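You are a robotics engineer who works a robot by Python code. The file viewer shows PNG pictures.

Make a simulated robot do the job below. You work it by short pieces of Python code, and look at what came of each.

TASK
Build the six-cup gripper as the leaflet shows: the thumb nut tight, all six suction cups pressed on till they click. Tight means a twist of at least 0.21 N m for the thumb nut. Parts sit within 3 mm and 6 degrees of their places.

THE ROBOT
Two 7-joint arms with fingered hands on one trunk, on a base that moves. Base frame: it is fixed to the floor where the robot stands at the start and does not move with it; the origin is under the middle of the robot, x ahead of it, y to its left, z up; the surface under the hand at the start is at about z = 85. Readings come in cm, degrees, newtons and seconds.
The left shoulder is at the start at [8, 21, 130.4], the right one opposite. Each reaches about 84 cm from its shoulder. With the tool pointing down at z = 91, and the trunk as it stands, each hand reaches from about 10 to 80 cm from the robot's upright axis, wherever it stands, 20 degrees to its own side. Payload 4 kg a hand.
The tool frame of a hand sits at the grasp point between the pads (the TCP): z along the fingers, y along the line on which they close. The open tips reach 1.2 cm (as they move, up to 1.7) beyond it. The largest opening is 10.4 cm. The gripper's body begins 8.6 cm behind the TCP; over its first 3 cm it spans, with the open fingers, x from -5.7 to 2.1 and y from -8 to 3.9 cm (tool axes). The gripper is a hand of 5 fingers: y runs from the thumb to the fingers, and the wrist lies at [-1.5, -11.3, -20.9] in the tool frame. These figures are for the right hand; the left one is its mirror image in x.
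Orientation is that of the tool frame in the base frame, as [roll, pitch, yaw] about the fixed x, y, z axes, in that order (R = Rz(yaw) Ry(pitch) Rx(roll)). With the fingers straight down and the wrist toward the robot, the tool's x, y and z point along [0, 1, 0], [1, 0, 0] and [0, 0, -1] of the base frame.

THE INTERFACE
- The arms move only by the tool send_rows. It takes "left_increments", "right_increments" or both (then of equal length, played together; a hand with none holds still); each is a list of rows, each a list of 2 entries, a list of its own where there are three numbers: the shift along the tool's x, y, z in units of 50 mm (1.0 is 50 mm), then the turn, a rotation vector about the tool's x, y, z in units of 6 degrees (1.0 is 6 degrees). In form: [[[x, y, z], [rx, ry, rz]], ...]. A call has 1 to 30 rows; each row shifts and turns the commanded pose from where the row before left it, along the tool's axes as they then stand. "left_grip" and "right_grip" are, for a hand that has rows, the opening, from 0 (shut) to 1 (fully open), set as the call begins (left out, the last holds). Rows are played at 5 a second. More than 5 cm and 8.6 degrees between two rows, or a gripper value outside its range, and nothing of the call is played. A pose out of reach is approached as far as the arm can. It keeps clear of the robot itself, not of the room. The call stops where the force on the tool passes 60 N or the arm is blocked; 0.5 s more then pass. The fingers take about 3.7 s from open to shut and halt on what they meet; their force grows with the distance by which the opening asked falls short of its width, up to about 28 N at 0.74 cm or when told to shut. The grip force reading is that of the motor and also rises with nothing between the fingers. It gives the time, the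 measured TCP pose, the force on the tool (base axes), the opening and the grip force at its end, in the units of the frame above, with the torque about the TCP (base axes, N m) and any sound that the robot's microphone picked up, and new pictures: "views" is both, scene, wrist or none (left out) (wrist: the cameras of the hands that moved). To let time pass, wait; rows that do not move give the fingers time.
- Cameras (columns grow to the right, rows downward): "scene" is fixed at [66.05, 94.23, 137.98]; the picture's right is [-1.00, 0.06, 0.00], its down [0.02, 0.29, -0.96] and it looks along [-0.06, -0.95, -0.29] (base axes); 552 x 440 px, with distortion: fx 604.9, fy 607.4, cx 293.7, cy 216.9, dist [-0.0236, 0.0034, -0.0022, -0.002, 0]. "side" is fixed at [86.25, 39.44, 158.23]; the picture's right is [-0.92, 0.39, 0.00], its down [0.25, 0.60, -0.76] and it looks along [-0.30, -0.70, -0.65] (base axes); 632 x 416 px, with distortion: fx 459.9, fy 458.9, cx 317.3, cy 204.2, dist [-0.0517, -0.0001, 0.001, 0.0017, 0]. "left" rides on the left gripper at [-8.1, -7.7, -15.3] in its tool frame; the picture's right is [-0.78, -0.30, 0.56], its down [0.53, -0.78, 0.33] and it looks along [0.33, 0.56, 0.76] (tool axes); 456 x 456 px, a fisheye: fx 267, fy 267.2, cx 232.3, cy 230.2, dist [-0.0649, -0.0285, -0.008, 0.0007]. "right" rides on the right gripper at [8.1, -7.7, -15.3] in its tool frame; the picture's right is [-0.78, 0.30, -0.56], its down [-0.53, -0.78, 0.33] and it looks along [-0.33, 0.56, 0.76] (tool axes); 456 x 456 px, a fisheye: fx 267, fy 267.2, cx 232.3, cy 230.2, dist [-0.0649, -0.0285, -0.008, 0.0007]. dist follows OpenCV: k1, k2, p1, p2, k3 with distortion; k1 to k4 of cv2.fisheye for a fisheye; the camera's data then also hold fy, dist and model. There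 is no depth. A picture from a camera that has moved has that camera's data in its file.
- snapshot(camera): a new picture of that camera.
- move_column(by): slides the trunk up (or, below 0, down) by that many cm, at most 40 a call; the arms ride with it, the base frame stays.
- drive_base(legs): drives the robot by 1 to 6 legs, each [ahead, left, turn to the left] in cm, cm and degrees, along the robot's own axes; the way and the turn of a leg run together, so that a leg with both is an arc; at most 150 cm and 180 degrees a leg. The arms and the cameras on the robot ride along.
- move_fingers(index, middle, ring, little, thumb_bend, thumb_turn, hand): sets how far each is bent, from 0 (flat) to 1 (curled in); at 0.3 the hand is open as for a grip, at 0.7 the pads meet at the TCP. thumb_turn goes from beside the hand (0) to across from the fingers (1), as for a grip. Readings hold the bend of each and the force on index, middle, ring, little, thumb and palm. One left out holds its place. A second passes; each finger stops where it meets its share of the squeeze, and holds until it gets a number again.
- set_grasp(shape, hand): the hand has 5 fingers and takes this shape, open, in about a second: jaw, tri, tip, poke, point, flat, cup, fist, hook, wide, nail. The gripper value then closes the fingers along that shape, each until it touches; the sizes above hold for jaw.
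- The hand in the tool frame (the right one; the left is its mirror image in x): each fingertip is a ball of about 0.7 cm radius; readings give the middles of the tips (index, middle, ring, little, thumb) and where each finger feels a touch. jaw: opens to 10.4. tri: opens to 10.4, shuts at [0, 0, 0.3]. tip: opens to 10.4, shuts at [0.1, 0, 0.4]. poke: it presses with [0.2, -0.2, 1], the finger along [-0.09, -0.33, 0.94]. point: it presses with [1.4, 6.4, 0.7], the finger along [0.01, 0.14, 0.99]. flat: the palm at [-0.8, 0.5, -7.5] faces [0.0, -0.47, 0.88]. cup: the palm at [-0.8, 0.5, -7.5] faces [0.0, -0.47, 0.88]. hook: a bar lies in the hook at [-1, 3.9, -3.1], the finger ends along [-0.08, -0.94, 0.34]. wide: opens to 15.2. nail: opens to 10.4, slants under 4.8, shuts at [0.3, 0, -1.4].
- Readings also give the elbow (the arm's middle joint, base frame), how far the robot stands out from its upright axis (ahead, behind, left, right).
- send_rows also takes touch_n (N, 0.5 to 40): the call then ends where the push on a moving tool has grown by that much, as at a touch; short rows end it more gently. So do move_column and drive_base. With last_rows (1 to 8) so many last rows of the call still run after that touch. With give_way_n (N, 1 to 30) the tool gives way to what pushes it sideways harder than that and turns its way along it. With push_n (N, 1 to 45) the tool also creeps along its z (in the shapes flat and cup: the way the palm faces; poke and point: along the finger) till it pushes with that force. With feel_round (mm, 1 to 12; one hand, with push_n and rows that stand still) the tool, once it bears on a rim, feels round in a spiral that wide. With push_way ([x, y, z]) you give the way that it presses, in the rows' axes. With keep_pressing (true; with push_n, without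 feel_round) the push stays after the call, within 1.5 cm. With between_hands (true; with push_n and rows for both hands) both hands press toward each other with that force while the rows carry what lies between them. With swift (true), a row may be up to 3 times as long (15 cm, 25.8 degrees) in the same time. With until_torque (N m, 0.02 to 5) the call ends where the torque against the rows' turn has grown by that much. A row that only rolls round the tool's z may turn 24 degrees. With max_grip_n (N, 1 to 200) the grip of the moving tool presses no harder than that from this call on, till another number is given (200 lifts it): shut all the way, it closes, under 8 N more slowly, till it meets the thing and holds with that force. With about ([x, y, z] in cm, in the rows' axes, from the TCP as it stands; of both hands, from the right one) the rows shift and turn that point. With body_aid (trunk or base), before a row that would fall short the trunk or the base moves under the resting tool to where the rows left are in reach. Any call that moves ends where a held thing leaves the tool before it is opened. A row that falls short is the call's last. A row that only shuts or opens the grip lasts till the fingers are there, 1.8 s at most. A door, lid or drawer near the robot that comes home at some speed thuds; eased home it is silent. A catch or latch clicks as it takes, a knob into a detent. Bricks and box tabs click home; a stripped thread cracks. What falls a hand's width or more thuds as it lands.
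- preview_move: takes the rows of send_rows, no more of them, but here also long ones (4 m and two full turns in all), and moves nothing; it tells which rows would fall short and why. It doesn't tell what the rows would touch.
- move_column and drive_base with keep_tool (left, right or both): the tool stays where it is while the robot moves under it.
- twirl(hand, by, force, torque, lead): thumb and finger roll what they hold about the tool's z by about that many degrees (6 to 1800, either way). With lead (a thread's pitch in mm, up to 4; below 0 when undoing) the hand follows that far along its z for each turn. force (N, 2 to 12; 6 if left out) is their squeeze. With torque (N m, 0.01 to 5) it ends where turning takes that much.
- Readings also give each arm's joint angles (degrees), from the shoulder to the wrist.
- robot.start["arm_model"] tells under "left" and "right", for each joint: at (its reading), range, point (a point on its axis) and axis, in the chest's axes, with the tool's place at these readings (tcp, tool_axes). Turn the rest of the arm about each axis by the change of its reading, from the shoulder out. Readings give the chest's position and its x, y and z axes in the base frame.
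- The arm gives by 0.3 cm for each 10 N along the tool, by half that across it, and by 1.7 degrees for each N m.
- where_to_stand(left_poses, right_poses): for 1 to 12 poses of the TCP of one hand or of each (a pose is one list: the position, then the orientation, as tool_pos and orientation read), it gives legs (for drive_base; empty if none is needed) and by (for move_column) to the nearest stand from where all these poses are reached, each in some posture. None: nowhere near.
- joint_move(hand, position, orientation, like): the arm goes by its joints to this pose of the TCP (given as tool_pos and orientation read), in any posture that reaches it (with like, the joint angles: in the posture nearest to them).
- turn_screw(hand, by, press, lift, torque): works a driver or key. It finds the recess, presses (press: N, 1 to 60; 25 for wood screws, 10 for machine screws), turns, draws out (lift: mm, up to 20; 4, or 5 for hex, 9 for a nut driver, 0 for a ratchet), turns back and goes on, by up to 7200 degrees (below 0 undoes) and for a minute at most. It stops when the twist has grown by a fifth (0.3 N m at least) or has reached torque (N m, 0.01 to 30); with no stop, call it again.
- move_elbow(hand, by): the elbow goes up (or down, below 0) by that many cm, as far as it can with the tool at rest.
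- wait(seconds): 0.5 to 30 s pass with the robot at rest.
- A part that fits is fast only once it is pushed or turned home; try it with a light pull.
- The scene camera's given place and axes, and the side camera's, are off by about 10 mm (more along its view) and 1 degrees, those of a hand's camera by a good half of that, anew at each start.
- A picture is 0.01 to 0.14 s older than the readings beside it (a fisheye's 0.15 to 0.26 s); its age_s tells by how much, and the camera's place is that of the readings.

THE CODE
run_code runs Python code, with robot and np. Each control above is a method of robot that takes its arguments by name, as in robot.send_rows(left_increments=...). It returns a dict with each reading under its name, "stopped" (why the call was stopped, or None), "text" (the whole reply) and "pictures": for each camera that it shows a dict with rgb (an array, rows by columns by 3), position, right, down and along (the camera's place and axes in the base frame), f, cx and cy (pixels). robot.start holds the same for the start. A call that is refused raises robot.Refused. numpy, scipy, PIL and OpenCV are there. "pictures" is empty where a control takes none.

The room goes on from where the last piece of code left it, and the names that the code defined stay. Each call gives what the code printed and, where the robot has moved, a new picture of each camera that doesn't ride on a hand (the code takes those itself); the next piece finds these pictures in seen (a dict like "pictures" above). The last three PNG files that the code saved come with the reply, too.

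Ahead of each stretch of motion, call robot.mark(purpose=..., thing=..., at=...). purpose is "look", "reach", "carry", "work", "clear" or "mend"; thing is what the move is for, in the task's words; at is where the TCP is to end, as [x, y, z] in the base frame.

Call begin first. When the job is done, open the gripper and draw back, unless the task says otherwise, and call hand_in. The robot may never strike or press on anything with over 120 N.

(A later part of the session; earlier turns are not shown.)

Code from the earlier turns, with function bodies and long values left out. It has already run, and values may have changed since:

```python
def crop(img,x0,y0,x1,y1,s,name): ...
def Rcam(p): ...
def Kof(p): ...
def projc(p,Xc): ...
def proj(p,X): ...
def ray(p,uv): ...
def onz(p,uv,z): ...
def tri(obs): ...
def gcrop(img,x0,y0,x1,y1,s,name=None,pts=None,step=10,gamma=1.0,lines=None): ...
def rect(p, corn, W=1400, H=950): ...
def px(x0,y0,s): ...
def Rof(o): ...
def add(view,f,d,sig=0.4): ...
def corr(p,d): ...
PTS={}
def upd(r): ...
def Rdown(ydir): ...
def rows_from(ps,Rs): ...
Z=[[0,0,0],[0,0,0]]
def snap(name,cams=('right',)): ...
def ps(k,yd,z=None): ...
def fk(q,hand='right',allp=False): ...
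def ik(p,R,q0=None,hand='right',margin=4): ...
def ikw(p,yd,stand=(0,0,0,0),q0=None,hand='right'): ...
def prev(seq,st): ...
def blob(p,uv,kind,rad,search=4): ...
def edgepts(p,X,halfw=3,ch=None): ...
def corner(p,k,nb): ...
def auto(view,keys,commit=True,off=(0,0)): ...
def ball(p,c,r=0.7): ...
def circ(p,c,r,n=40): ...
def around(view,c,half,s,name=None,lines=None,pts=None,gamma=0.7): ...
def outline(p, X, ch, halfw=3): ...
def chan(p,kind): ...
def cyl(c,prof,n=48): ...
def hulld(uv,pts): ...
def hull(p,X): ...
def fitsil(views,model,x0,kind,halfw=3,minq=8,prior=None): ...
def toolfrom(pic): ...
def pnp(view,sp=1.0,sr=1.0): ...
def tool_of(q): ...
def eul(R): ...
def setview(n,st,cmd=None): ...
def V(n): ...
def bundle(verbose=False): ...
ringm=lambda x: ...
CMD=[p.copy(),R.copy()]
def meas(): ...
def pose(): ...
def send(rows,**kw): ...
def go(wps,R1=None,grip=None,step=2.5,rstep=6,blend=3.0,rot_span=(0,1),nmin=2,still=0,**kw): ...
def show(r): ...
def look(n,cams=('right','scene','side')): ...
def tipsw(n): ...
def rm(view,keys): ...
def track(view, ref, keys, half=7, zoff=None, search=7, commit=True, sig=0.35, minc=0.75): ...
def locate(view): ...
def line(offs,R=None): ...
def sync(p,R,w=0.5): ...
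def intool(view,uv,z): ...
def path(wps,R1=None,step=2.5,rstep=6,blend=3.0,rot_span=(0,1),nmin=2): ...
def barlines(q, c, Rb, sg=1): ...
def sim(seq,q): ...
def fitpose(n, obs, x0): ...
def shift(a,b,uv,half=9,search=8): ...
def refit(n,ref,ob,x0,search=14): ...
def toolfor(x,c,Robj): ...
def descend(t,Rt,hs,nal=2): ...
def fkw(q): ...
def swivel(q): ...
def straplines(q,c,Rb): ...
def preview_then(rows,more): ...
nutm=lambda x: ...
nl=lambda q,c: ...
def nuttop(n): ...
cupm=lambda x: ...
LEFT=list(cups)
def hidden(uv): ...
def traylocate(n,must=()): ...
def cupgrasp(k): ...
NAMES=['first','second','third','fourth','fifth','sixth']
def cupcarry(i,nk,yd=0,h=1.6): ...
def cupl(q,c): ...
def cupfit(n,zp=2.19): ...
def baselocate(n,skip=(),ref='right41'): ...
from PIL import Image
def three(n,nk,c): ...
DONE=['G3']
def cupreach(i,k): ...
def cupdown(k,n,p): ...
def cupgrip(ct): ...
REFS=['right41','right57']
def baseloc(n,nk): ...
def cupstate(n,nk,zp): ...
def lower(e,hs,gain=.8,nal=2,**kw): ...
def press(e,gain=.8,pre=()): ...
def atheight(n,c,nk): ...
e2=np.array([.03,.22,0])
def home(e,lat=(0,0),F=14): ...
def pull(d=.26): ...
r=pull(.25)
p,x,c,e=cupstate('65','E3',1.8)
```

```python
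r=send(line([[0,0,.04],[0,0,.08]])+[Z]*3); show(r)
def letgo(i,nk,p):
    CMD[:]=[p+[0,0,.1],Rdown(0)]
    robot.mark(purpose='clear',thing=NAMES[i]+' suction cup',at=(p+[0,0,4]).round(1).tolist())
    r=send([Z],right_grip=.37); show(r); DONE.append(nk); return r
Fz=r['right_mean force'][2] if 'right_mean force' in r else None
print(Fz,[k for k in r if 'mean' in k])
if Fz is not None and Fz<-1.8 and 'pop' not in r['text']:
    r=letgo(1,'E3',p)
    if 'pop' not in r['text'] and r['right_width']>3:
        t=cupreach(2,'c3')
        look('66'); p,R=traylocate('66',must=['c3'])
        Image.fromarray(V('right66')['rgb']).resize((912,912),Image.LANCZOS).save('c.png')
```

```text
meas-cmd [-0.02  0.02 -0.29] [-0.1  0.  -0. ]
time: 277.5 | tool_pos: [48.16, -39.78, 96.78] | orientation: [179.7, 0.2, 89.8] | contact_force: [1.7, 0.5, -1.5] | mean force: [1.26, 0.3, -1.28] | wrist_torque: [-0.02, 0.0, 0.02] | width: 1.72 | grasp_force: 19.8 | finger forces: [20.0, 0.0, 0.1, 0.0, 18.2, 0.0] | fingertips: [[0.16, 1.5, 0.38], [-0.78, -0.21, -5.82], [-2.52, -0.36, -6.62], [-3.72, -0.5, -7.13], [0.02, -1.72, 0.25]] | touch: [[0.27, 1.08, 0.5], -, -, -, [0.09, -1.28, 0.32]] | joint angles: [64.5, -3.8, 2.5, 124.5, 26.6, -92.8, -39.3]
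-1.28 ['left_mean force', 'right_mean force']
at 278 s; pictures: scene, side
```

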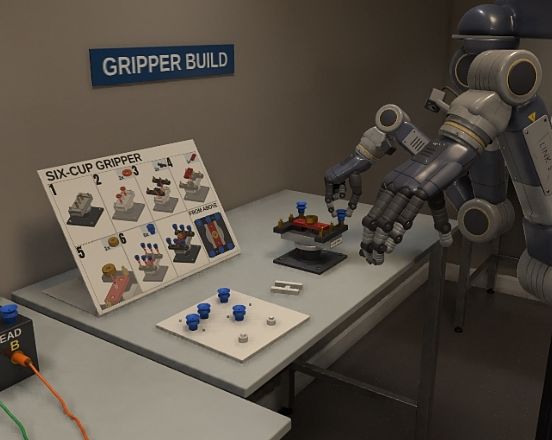

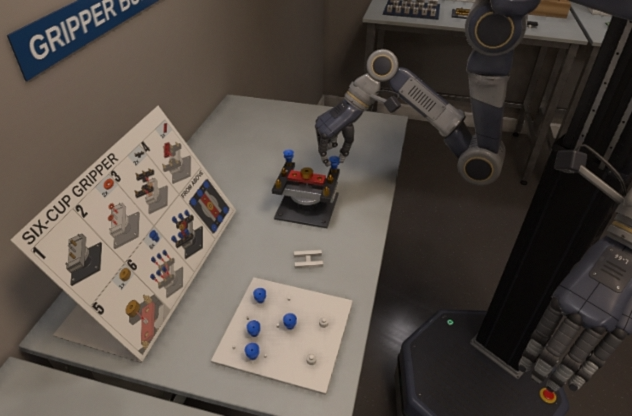

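```python
r=send(line([[0,0,.04],[0,0,.08]])+[Z]*2); show(r)
Fz=r['right_mean force'][2]
if Fz<-1.8 and 'pop' not in r['text']:
    r=letgo(1,'E3',p+[0,0,.08])
    if 'pop' not in r['text'] and r['right_width']>3:
        t=cupreach(2,'c3')
        look('66'); p,R=traylocate('66',must=['c3'])
        Image.fromarray(V('right66')['rgb']).resize((912,912),Image.LANCZOS).save('c.png')
```

```text
meas-cmd [-0.01  0.02 -0.37] [-0.1  0.  -0. ]
time: 278.4 | tool_pos: [48.17, -39.78, 96.78] | orientation: [179.7, 0.2, 89.8] | contact_force: [-0.5, -0.3, -2.2] | mean force: [0.61, 0.36, -1.1] | wrist_torque: [0.01, 0.0, -0.07] | width: 1.72 | grasp_force: 19.8 | finger forces: [19.2, 0.1, 0.0, 0.1, 18.9, 0.1] | fingertips: [[0.16, 1.5, 0.38], [-0.78, -0.21, -5.82], [-2.52, -0.36, -6.62], [-3.72, -0.5, -7.13], [0.05, -1.77, 0.33]] | touch: [[0.17, 1.12, 0.39], -, -, -, [0.06, -1.33, 0.36]] | joint angles: [64.4, -3.7, 2.5, 124.4, 26.6, -92.9, -39.2]
at 278 s; pictures: scene, side
```

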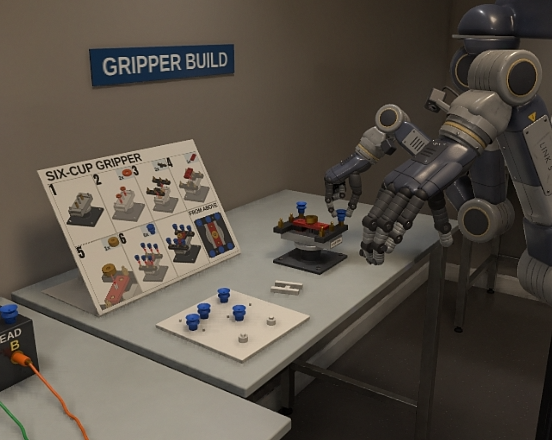

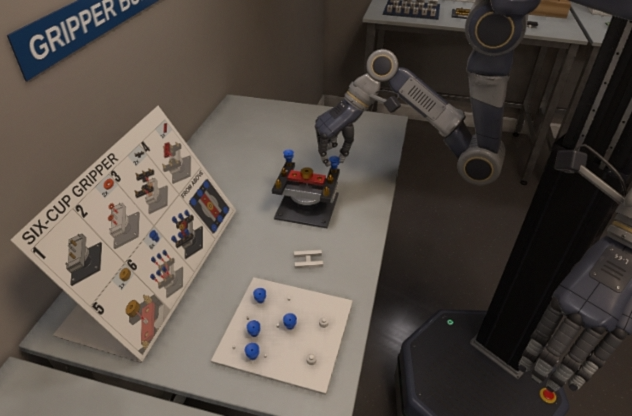

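```python
p,x,c,e=cupstate('66','E3',1.8)
if e[2]<-.74:
    r=letgo(1,'E3',p+[0,0,.08])
    if 'pop' not in r['text'] and r['right_width']>3:
        t=cupreach(2,'c3')
        look('67'); p,R=traylocate('67',must=['c3'])
        Image.fromarray(V('right67')['rgb']).resize((912,912),Image.LANCZOS).save('c.png')
```

```text
pN [ 0.5 -1. ] 0.93; st [ 0.8 -1.2] 0.98; dN [ 0.  -1.2] 0.98; E1 [ 0.2 -0.5] 0.95; E2 [ 0.  -0.5] 0.91; G1 [-1.8  2. ] 0.73; D [ 0.2 -0.8] 0.99; A [ 0.5 -0.8] 0.99; 
right66 tool [ 48.17 -39.85  96.61] [179.8    0.21  89.81] cost 4.7 minus cmd [-0.01 -0.05 -0.54]
cup bottom in tool [ 0.22 -0.18  1.79 -0.37  0.16] [32, 11, 13]
cup minus nipple [-0.01  0.09 -0.77]
meas-cmd [-0.05 -0.16  0.03] [-0.2 -0.3 -0.2]
time: 279.9 | tool_pos: [48.12, -40.01, 96.82] | orientation: [179.7, 0.2, 89.8] | contact_force: [0.4, 0.1, -0.8] | mean force: [0.03, 0.0, -0.26] | wrist_torque: [-0.02, 0.02, -0.03] | width: 3.81 | grasp_force: 0.1 | finger forces: [0.0, 0.0, 0.1, 0.0, 0.0, 0.0] | fingertips: [[0.01, 2.6, 0.47], [-0.95, -0.31, -4.8], [-2.45, -0.7, -5.75], [-3.67, -0.79, -6.26], [0.08, -2.78, 0.39]] | joint angles: [64.5, -3.4, 2.6, 124.4, 26.6, -93.1, -39.3]
meas-cmd [-0.08 -0.32  0.31] [ 0.2 -0.1 -0.1]
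time: 285.4 | tool_pos: [74.24, -16.27, 90.34] | orientation: [179.9, -0.2, 89.9] | contact_force: [-0.1, -0.9, 0.0] | wrist_torque: [-0.02, 0.01, 0.02] | width: 3.8 | grasp_force: 0.0 | finger forces: [0.1, 0.0, 0.0, 0.0, 0.0, 0.0] | fingertips: [[0.01, 2.6, 0.47], [-0.9, -0.35, -4.69], [-2.48, -0.68, -5.43], [-3.69, -0.72, -6.22], [0.08, -2.78, 0.39]] | joint angles: [22.8, 29.2, -22.2, 74.3, -1.1, -66.2, 20.0]
c1 [0.8 0.3] 50; c2 [1.3 1. ] 45; c3 [1.7 0.7] 29; c6 [0.9 1.6] 63; A [1.2 0.1] 0; 
right67 tool [ 74.33 -16.19  90.12] [-179.98   -0.22   89.86] cost 3.5 minus cmd [ 0.01 -0.24  0.09]
at 285 s; pictures: scene, side, c.png
```

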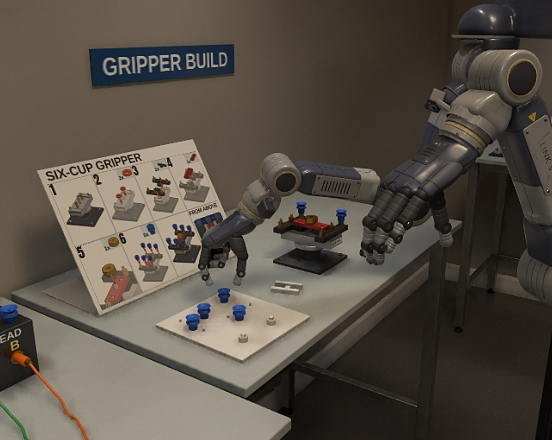

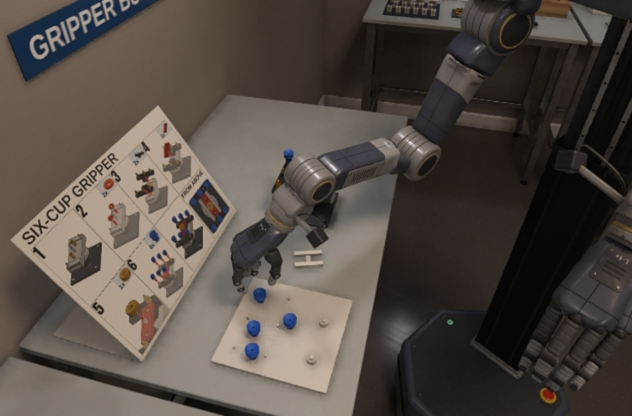

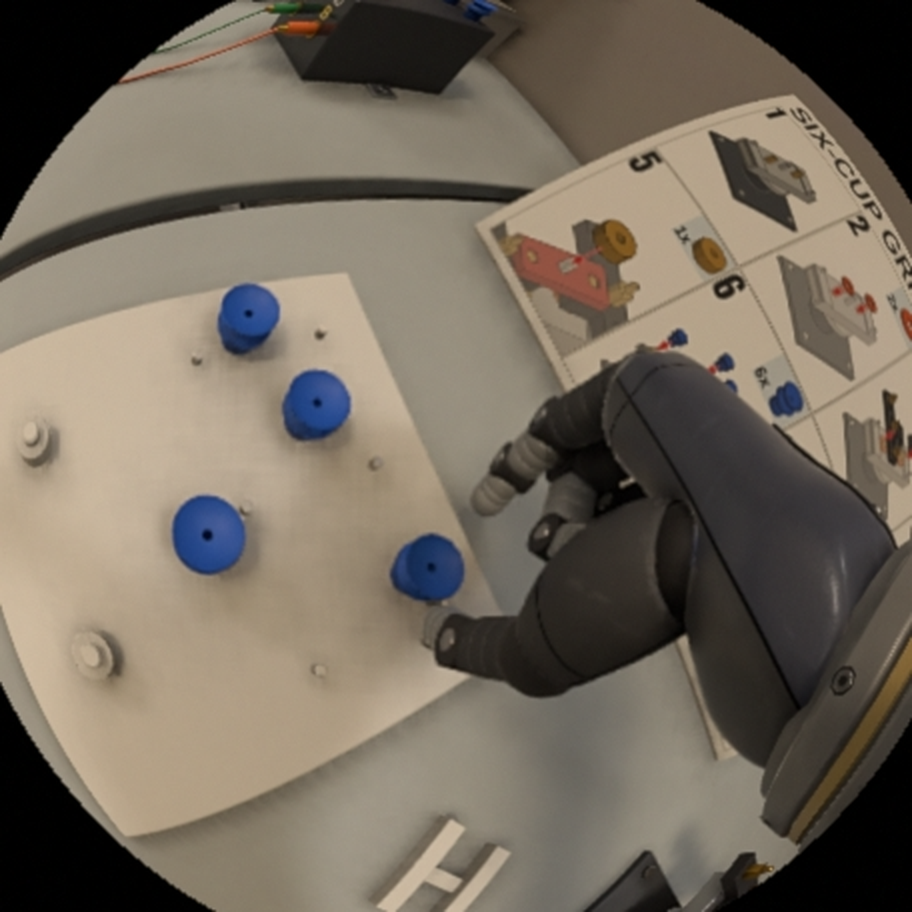

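```python
ct,r=cupdown('c3','68',p)
if abs(ct[0]-.03)<.3 and abs(ct[1]+.1)<.3 and abs(ct[2]-.09)<.2 and not r['stopped']:
    r=cupgrip(ct)
    look('69'); p,R=traylocate('69'); x=cupfit('69',2.1)
    around('side69',PTS['c3'],40,9,'a.png'); around('scene69',PTS['c3'],40,9,'b.png'); around('right69',PTS['c3'],60,6,'c.png')
```

```text
meas-cmd [-0.07 -0.01  0.02] [ 0.2 -0.1 -0. ]
time: 286.6 | tool_pos: [74.25, -15.96, 87.85] | orientation: [179.9, -0.2, 90.0] | contact_force: [0.6, -0.9, 0.6] | wrist_torque: [-0.01, -0.01, 0.02] | width: 3.67 | grasp_force: 0.1 | finger forces: [0.1, 0.0, 0.0, 0.0, 0.0, 0.1] | fingertips: [[0.19, 2.39, 0.34], [-0.9, -0.35, -4.69], [-2.48, -0.68, -5.43], [-3.69, -0.72, -6.22], [0.05, -2.51, 0.26]] | joint angles: [22.2, 28.1, -22.3, 71.4, -2.0, -62.3, 21.0]
c1 [-1.1  1.5] 53; c2 [-0.9  1.8] 59; c3 [-1.1  1.1] 30; c6 [-0.9  1.9] 77; A [-0.4  0.9] 0; 
right68 tool [ 74.3  -15.94  87.92] [179.93  -0.19  89.9 ] cost 2.6 minus cmd [-0.03  0.01  0.09]
cup dot in tool [ 0.01 -0.07  0.19]
meas-cmd [ 0.06 -0.05  0.02] [ 0.2 -0.1 -0.1]
time: 288.3 | tool_pos: [74.38, -16.0, 87.85] | orientation: [179.9, -0.2, 89.9] | contact_force: [-0.5, 0.0, -0.5] | mean force: [-0.03, -0.03, 0.2] | wrist_torque: [0.02, -0.01, -0.01] | width: 2.17 | grasp_force: 14.5 | finger forces: [12.3, 0.0, 0.0, 0.1, 12.1, 0.0] | fingertips: [[0.04, 1.61, 0.43], [-0.9, -0.32, -5.37], [-2.46, -0.69, -6.1], [-3.62, -0.75, -6.66], [-0.09, -1.76, 0.26]] | touch: [[0.18, 1.14, 0.32], -, -, -, [-0.08, -1.25, 0.35]] | joint angles: [22.2, 28.1, -22.3, 71.3, -2.0, -62.2, 21.0]
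c1 [0.9 0.3] 49; c2 [1.1 0.8] 54; c6 [1.  0.8] 67; A [1.2 0.3] 0; 
right69 tool [ 74.33 -15.86  87.74] [-179.99   -0.24   89.93] cost 1.3 minus cmd [ 0.01  0.09 -0.09]
cup bottom in tool [-0.02 -0.04  1.97  0.01 -1.87] [32, 11, 11]
side69 crop x0,y0,s 220 253 9
scene69 crop x0,y0,s 183 252 9
right69 crop x0,y0,s 176 220 6
at 288 s; pictures: scene, side, a.png, b.png, c.png
```

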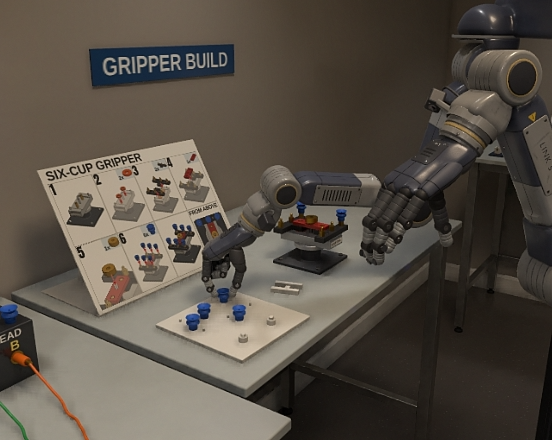

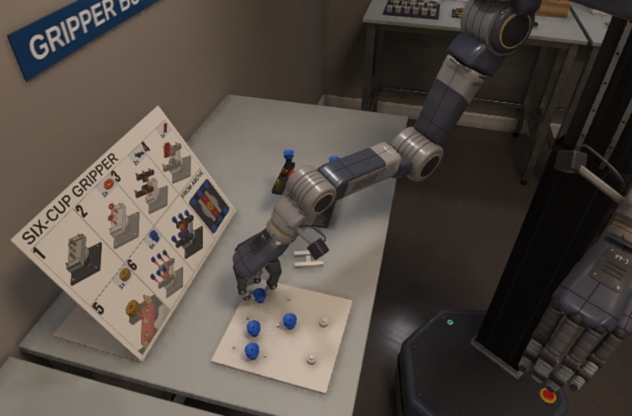

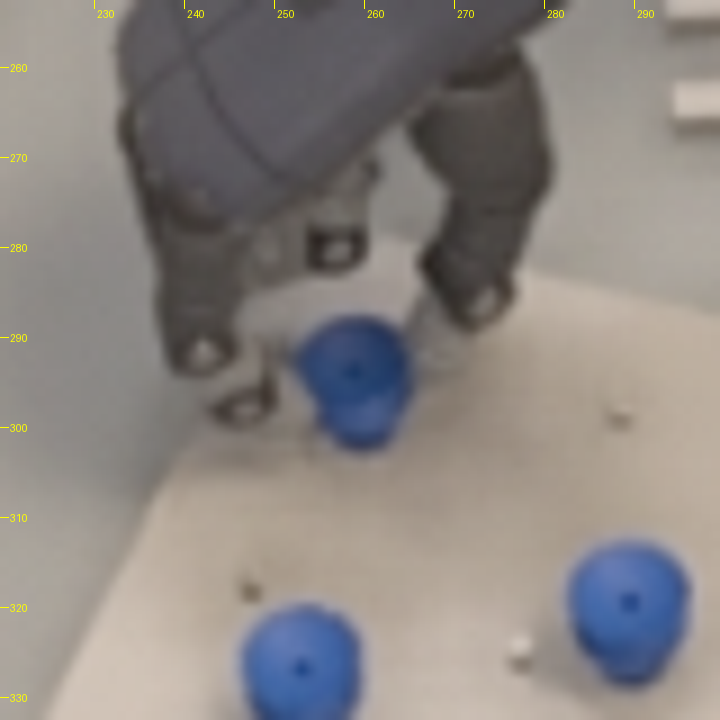

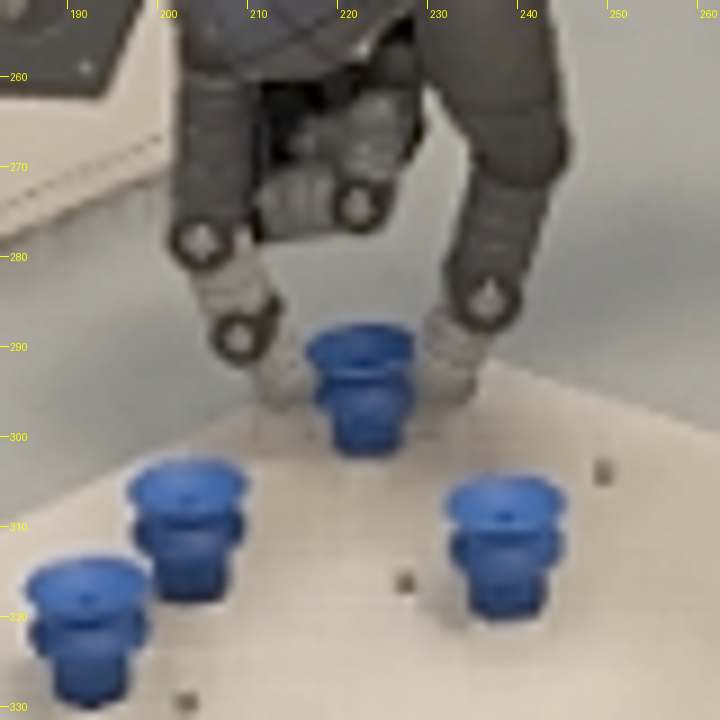

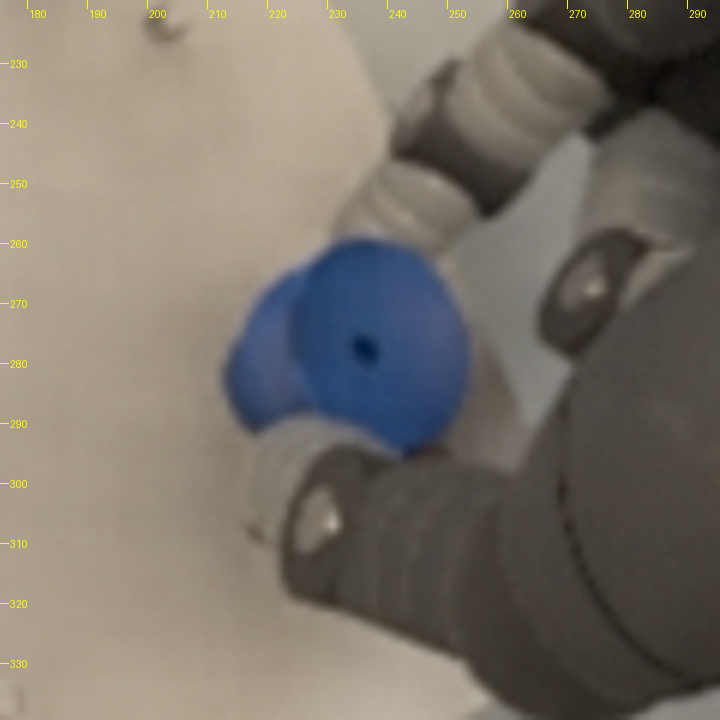

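```python
LEFT.remove('c3'); CMD[0]+=(p-CMD[0])*.3
HC=np.array([.12,-.1,2.05]); HC0=HC.copy()
t=cupcarry(2,'G2',h=1.1)
p,x,c,e=cupstate('70','G2',2.05); three('70','G2',c)
```

```text
meas-cmd [-0.08  0.07  0.13] [ 0.3 -0.1 -0. ]
time: 293.1 | tool_pos: [59.63, -42.7, 98.87] | orientation: [179.9, -0.3, 90.0] | contact_force: [0.2, -1.3, -0.5] | wrist_torque: [0.01, 0.01, 0.02] | width: 2.04 | grasp_force: 14.1 | finger forces: [11.9, 0.1, 0.0, 0.0, 11.9, 0.0] | fingertips: [[0.0, 1.65, 0.36], [-0.83, -0.17, -5.91], [-2.54, -0.45, -6.61], [-3.75, -0.48, -7.14], [-0.01, -1.7, 0.27]] | touch: [[0.18, 1.22, 0.34], -, -, -, [-0.09, -1.18, 0.28]] | joint angles: [58.5, 19.0, -4.1, 105.1, 21.6, -92.0, -27.5]
pN [-1.   1.8] 0.98; pF [-1.2  2. ] 0.54; st [-1.   2.8] 0.83; dN [-0.8  1.5] 0.91; E1 [-1.  1.] 0.7; E2 [-0.8  1. ] 0.66; G1 [-1.8  1.5] 0.86; D [-0.5  0.8] 0.99; 
right70 tool [ 59.74 -42.69  98.8 ] [179.95  -0.27  89.9 ] cost 1.2 minus cmd [0.03 0.07 0.06]
cup bottom in tool [-0.03 -0.03  2.06  0.84 -0.71] [32, 11, 11]
cup minus nipple [ 0.1  -0.07  1.15]
side70 crop x0,y0,s 253 134 12
scene70 crop x0,y0,s 261 179 12
right70 crop x0,y0,s 173 240 8
at 293 s; pictures: scene, side, a.png, b.png, c.png
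```

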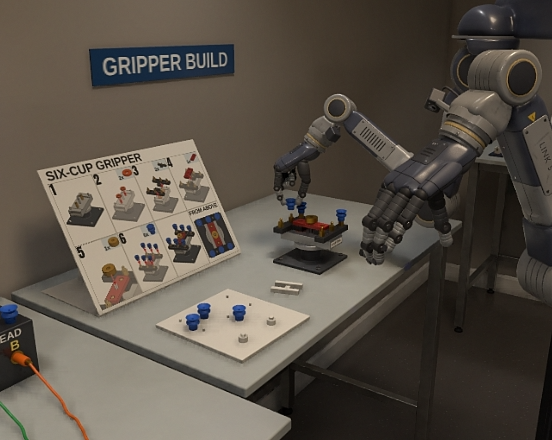

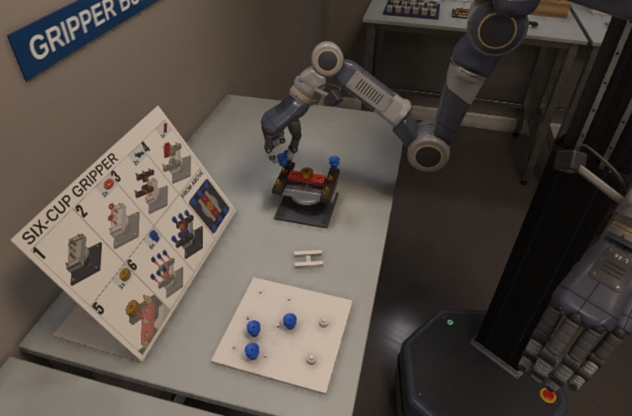

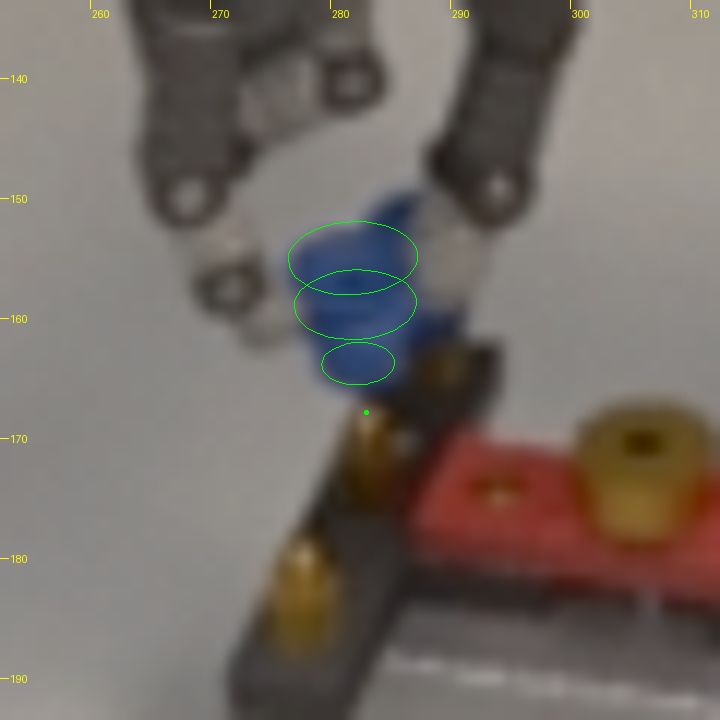

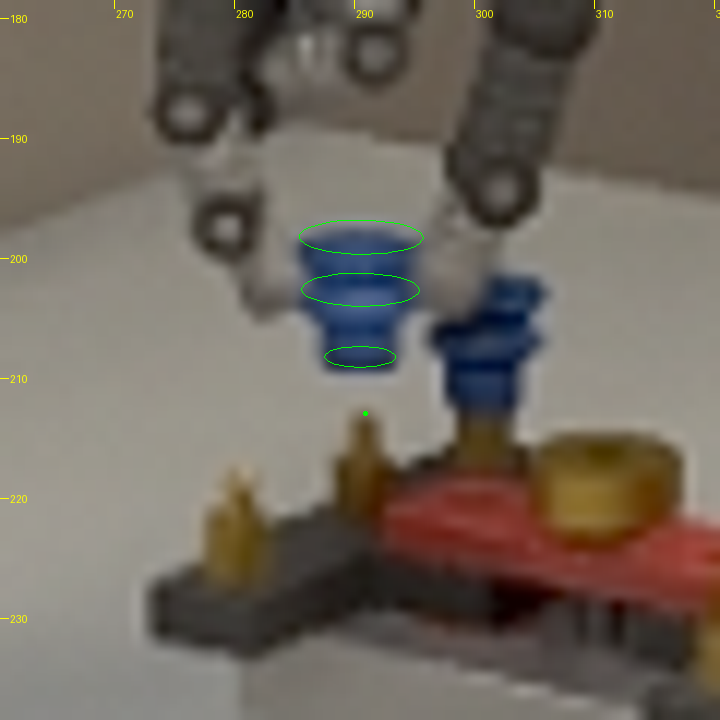

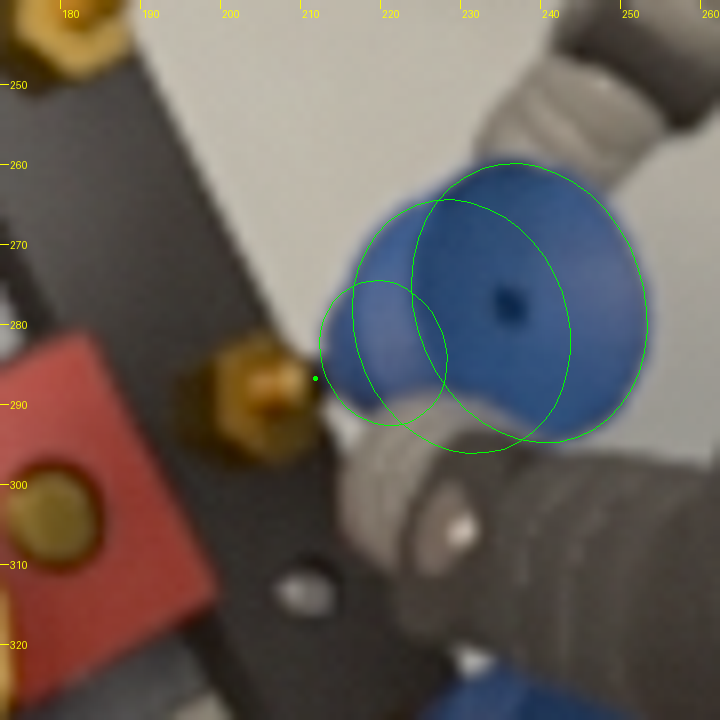

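```python
REFS.append('right70')
BIAS={'G':np.array([0,.03,0]),'E':np.array([0,.06,0])}
CMD[:]=[p.copy(),R.copy()] if False else [p.copy(),CMD[1]]
robot.mark(purpose='work',thing='third suction cup',at=(p-e-[0,0,.85]).round(1).tolist())
r=lower(e-BIAS['G'],[.8,.5,.33,.22]); show(r)
p,x,c,e=cupstate('71','G2',2.05); three('71','G2',c)
```

```text
meas-cmd [-0.15 -0.19 -0.11] [ 0.3 -0.1 -0.1]
time: 294.2 | tool_pos: [59.51, -42.81, 97.76] | orientation: [179.9, -0.3, 89.9] | contact_force: [-0.1, -0.1, 0.5] | wrist_torque: [-0.02, 0.01, 0.0] | width: 2.04 | grasp_force: 13.8 | finger forces: [11.9, 0.0, 0.1, 0.0, 12.0, 0.0] | fingertips: [[0.0, 1.65, 0.36], [-0.83, -0.17, -5.91], [-2.54, -0.45, -6.61], [-3.75, -0.48, -7.14], [-0.01, -1.7, 0.27]] | touch: [[0.14, 1.16, 0.26], -, -, -, [-0.05, -1.24, 0.2]] | joint angles: [58.6, 17.6, -4.0, 104.6, 21.6, -90.3, -28.4]
pN [-0.8  1.8] 0.99; pF [-0.8  1.8] 0.97; st [-0.5  2. ] 0.99; dN [-0.5  1.8] 0.94; E1 [-0.8  2. ] 0.98; E2 [-0.5  2. ] 0.98; G1 [-1.2  2. ] 0.98; D [-0.5  0.8] 0.98; A [-0.5  0.5] 0.99; 
right71 tool [ 59.58 -42.71  97.83] [179.92  -0.23  89.85] cost 2.5 minus cmd [-0.08 -0.09 -0.04]
cup bottom in tool [-0.03 -0.01  2.06  0.26 -0.56] [32, 11, 11]
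cup minus nipple [-0.03 -0.07  0.18]
side71 crop x0,y0,s 253 134 12
scene71 crop x0,y0,s 261 179 12
right71 crop x0,y0,s 181 235 8
at 294 s; pictures: scene, side, a.png, b.png, c.png
```

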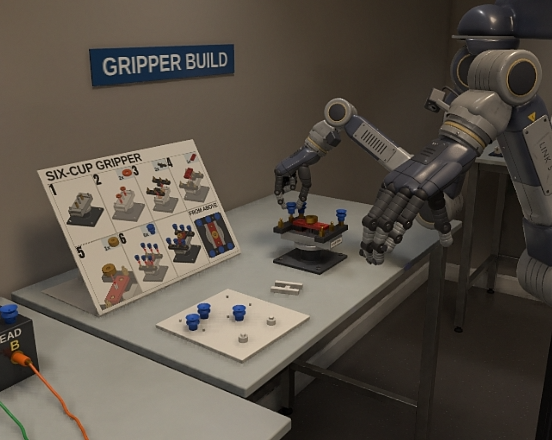

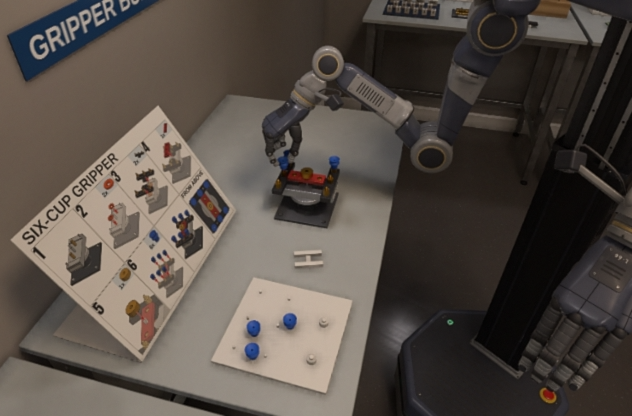

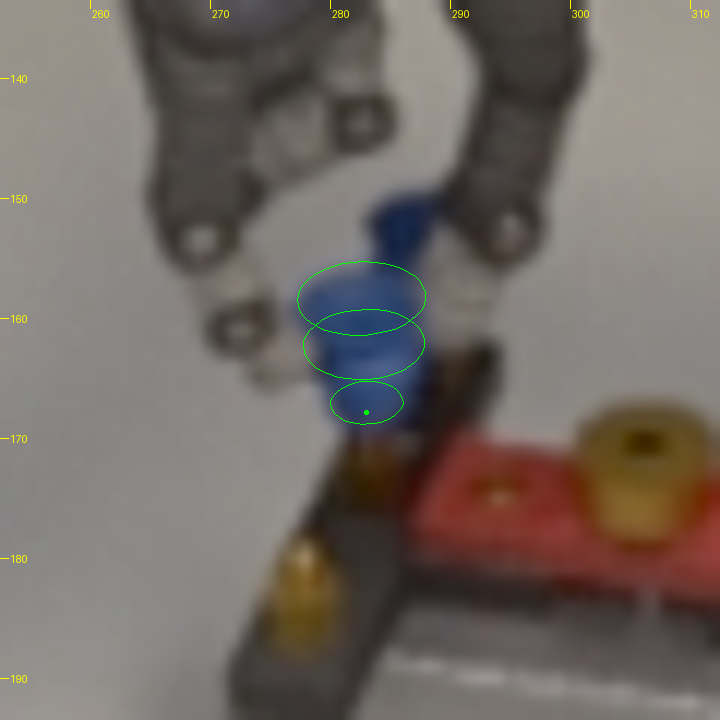

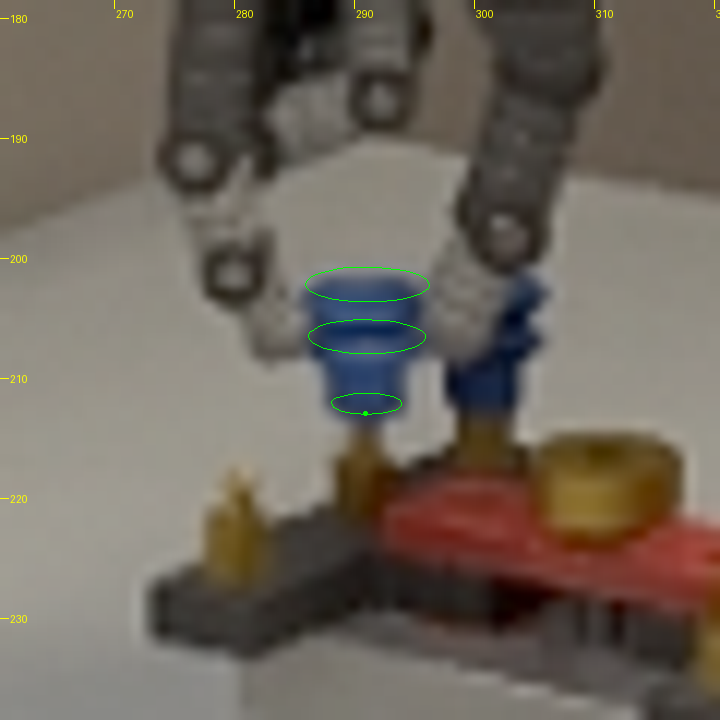

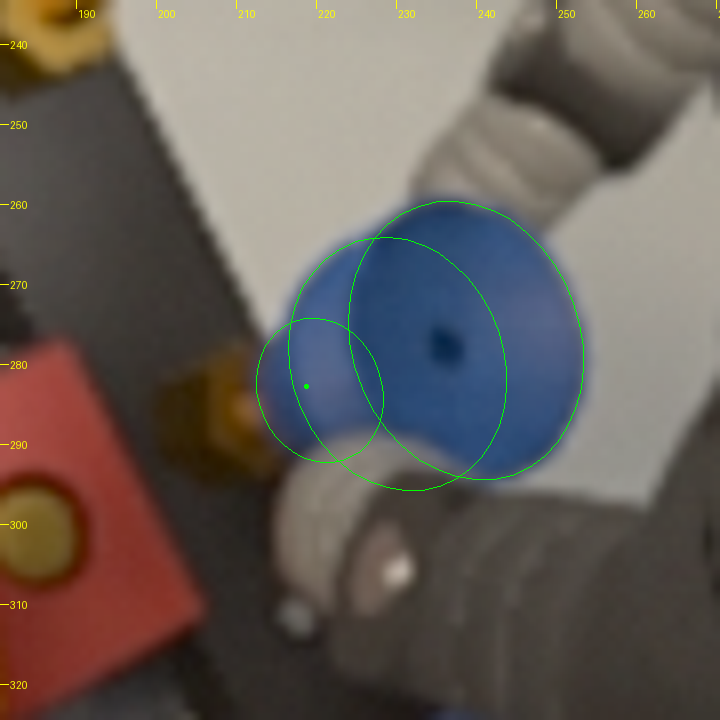

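```python
def seat(e,b):
    hs=[h for h in [.3,.2] if h<e[2]-.07]+[.12,.07,.02,-.04,-.12,-.22,-.34,-.46,-.56]
    r=lower(e-b,hs,gain=1.0,nal=len(hs)-6,touch_n=5); show(r)
    if r['stopped']: return r
    return home(np.array([0,0,-.56]))
CMD[:]=[p.copy(),Rdown(0)]
r=seat(e,BIAS['G'])
p,x,c,e=cupstate('72','G2',2.05); three('72','G2',c)
```

```text
time: 296.1 | tool_pos: [59.64, -42.74, 97.79] | orientation: [179.9, -0.2, 89.9] | contact_force: [0.1, -0.6, 0.7] | wrist_torque: [0.01, -0.03, 0.0] | width: 2.03 | grasp_force: 14.2 | finger forces: [12.8, 0.0, 0.0, 0.0, 12.5, 0.1] | fingertips: [[-0.04, 1.71, 0.4], [-0.83, -0.17, -5.91], [-2.54, -0.45, -6.61], [-3.75, -0.48, -7.14], [-0.09, -1.58, 0.31]] | touch: [[0.03, 1.21, 0.44], -, -, -, [-0.1, -1.08, 0.36]] | joint angles: [58.4, 17.7, -4.0, 104.4, 21.5, -90.0, -28.4] | stopped in row 7 (right hand): the force on the tool changed by as much as was asked; the commanded pose now lies on the row's line, as far along as the tool got
pN [1.  0.5] 0.99; pF [1.  0.5] 0.95; st [1.  0.2] 0.99; dN [0.8 0.5] 0.93; E1 [0.5 0.5] 0.98; E2 [0.8 0.8] 0.97; G1 [0.5 0.2] 0.98; D [ 0.5 -0.2] 1.0; A [ 0.2 -0.2] 0.99; 
right72 tool [ 59.69 -42.69  97.62] [179.97  -0.23  89.88] cost 1.7 minus cmd [ 0.05  0.05 -0.17]
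cup bottom in tool [-0.07  0.    2.02  0.46 -1.09] [32, 11, 12]
cup minus nipple [ 0.08 -0.11  0.01]
side72 crop x0,y0,s 253 134 12
scene72 crop x0,y0,s 261 179 12
right72 crop x0,y0,s 182 236 8
at 296 s; pictures: scene, side, a.png, b.png, c.png
```

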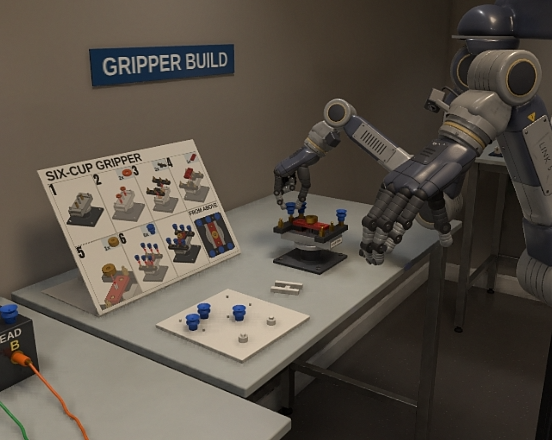

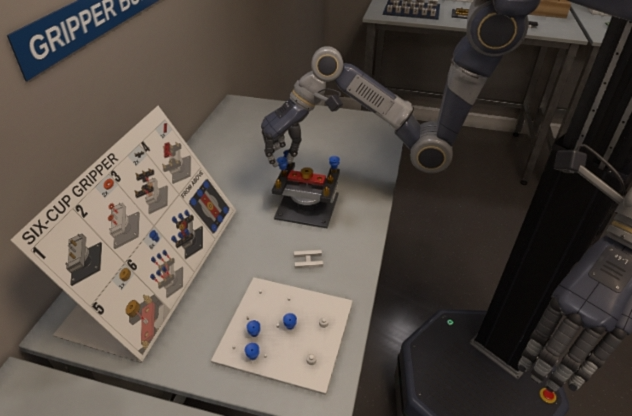

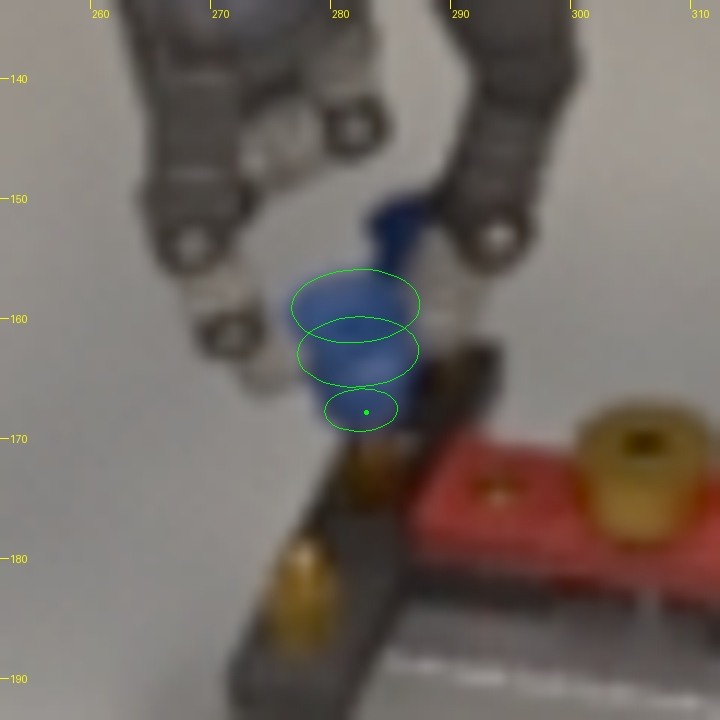

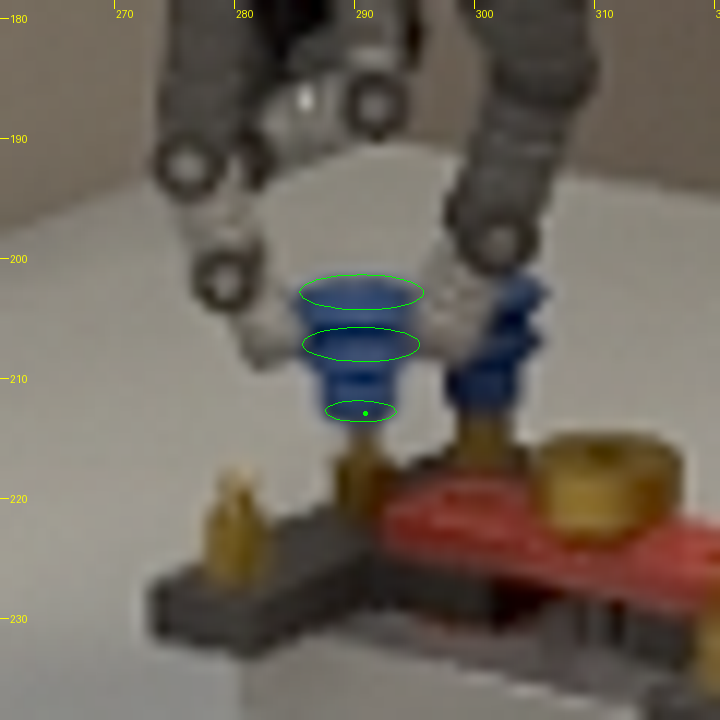

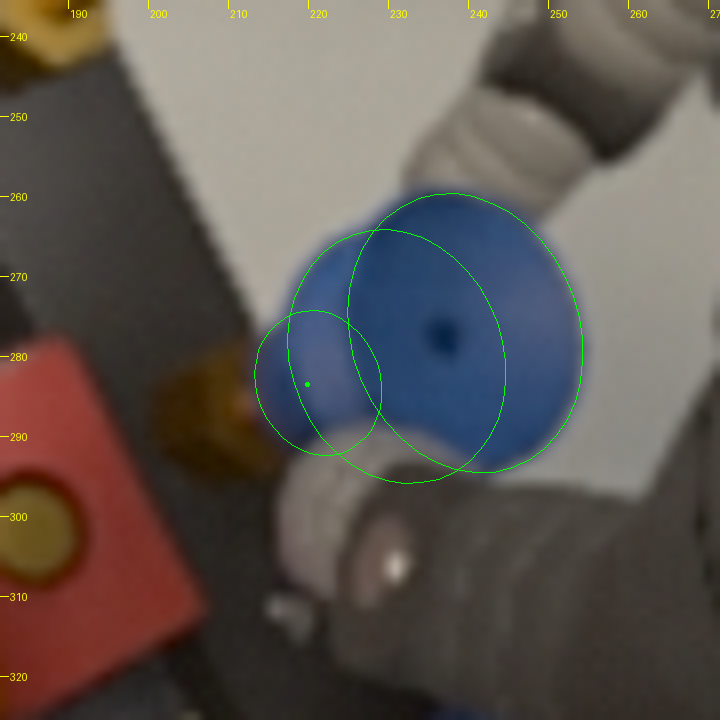

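```python
def sweep(e,b,over=.08):
    d=(b-e); d[2]=0; L=np.linalg.norm(d); d*=(L+over)/L; n=max(3,int(np.ceil((L+over)/.04)))
    r=send(line([d*(i+1)/n for i in range(n)])+[Z]*3,push_n=3.0); show(r); return r
CMD[:]=[p.copy(),Rdown(0)]
r=sweep(e,BIAS['G'])
p,x,c,e=cupstate('73','G2',2.03); three('73','G2',c)
```

```text
time: 298.4 | tool_pos: [59.57, -42.6, 97.06] | orientation: [179.8, -0.2, 90.0] | contact_force: [-0.1, -0.6, 2.1] | mean force: [0.23, -0.86, 1.01] | wrist_torque: [-0.04, -0.02, 0.01] | width: 2.03 | grasp_force: 14.1 | finger forces: [13.0, 0.0, 0.0, 0.1, 12.3, 0.0] | fingertips: [[-0.04, 1.71, 0.4], [-0.83, -0.17, -5.91], [-2.54, -0.45, -6.61], [-3.75, -0.48, -7.14], [-0.09, -1.58, 0.31]] | touch: [[0.1, 1.37, 0.37], -, -, -, [-0.18, -1.11, 0.27]] | joint angles: [58.3, 16.3, -4.0, 104.2, 21.3, -88.6, -28.9]
pN [1.8 0. ] 0.99; pF [ 2.  -0.2] 0.92; st [ 2.2 -0.2] 0.99; dN [1.2 0.2] 0.96; E1 [1. 0.] 0.97; E2 [1.2 0.2] 0.97; G1 [ 1.  -0.2] 0.93; D [ 0.8 -0.8] 0.99; A [ 0.5 -0.8] 0.99; 
right73 tool [ 59.56 -42.48  96.88] [179.91  -0.18  89.89] cost 4.7 minus cmd [-0.01  0.12 -0.18]
cup bottom in tool [-0.13  0.    2.    0.56 -2.12] [32, 11, 11]
cup minus nipple [-0.05  0.05 -0.72]
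side73 crop x0,y0,s 253 134 12
scene73 crop x0,y0,s 261 179 12
right73 crop x0,y0,s 191 234 8
at 298 s; pictures: scene, side, a.png, b.png, c.png
```

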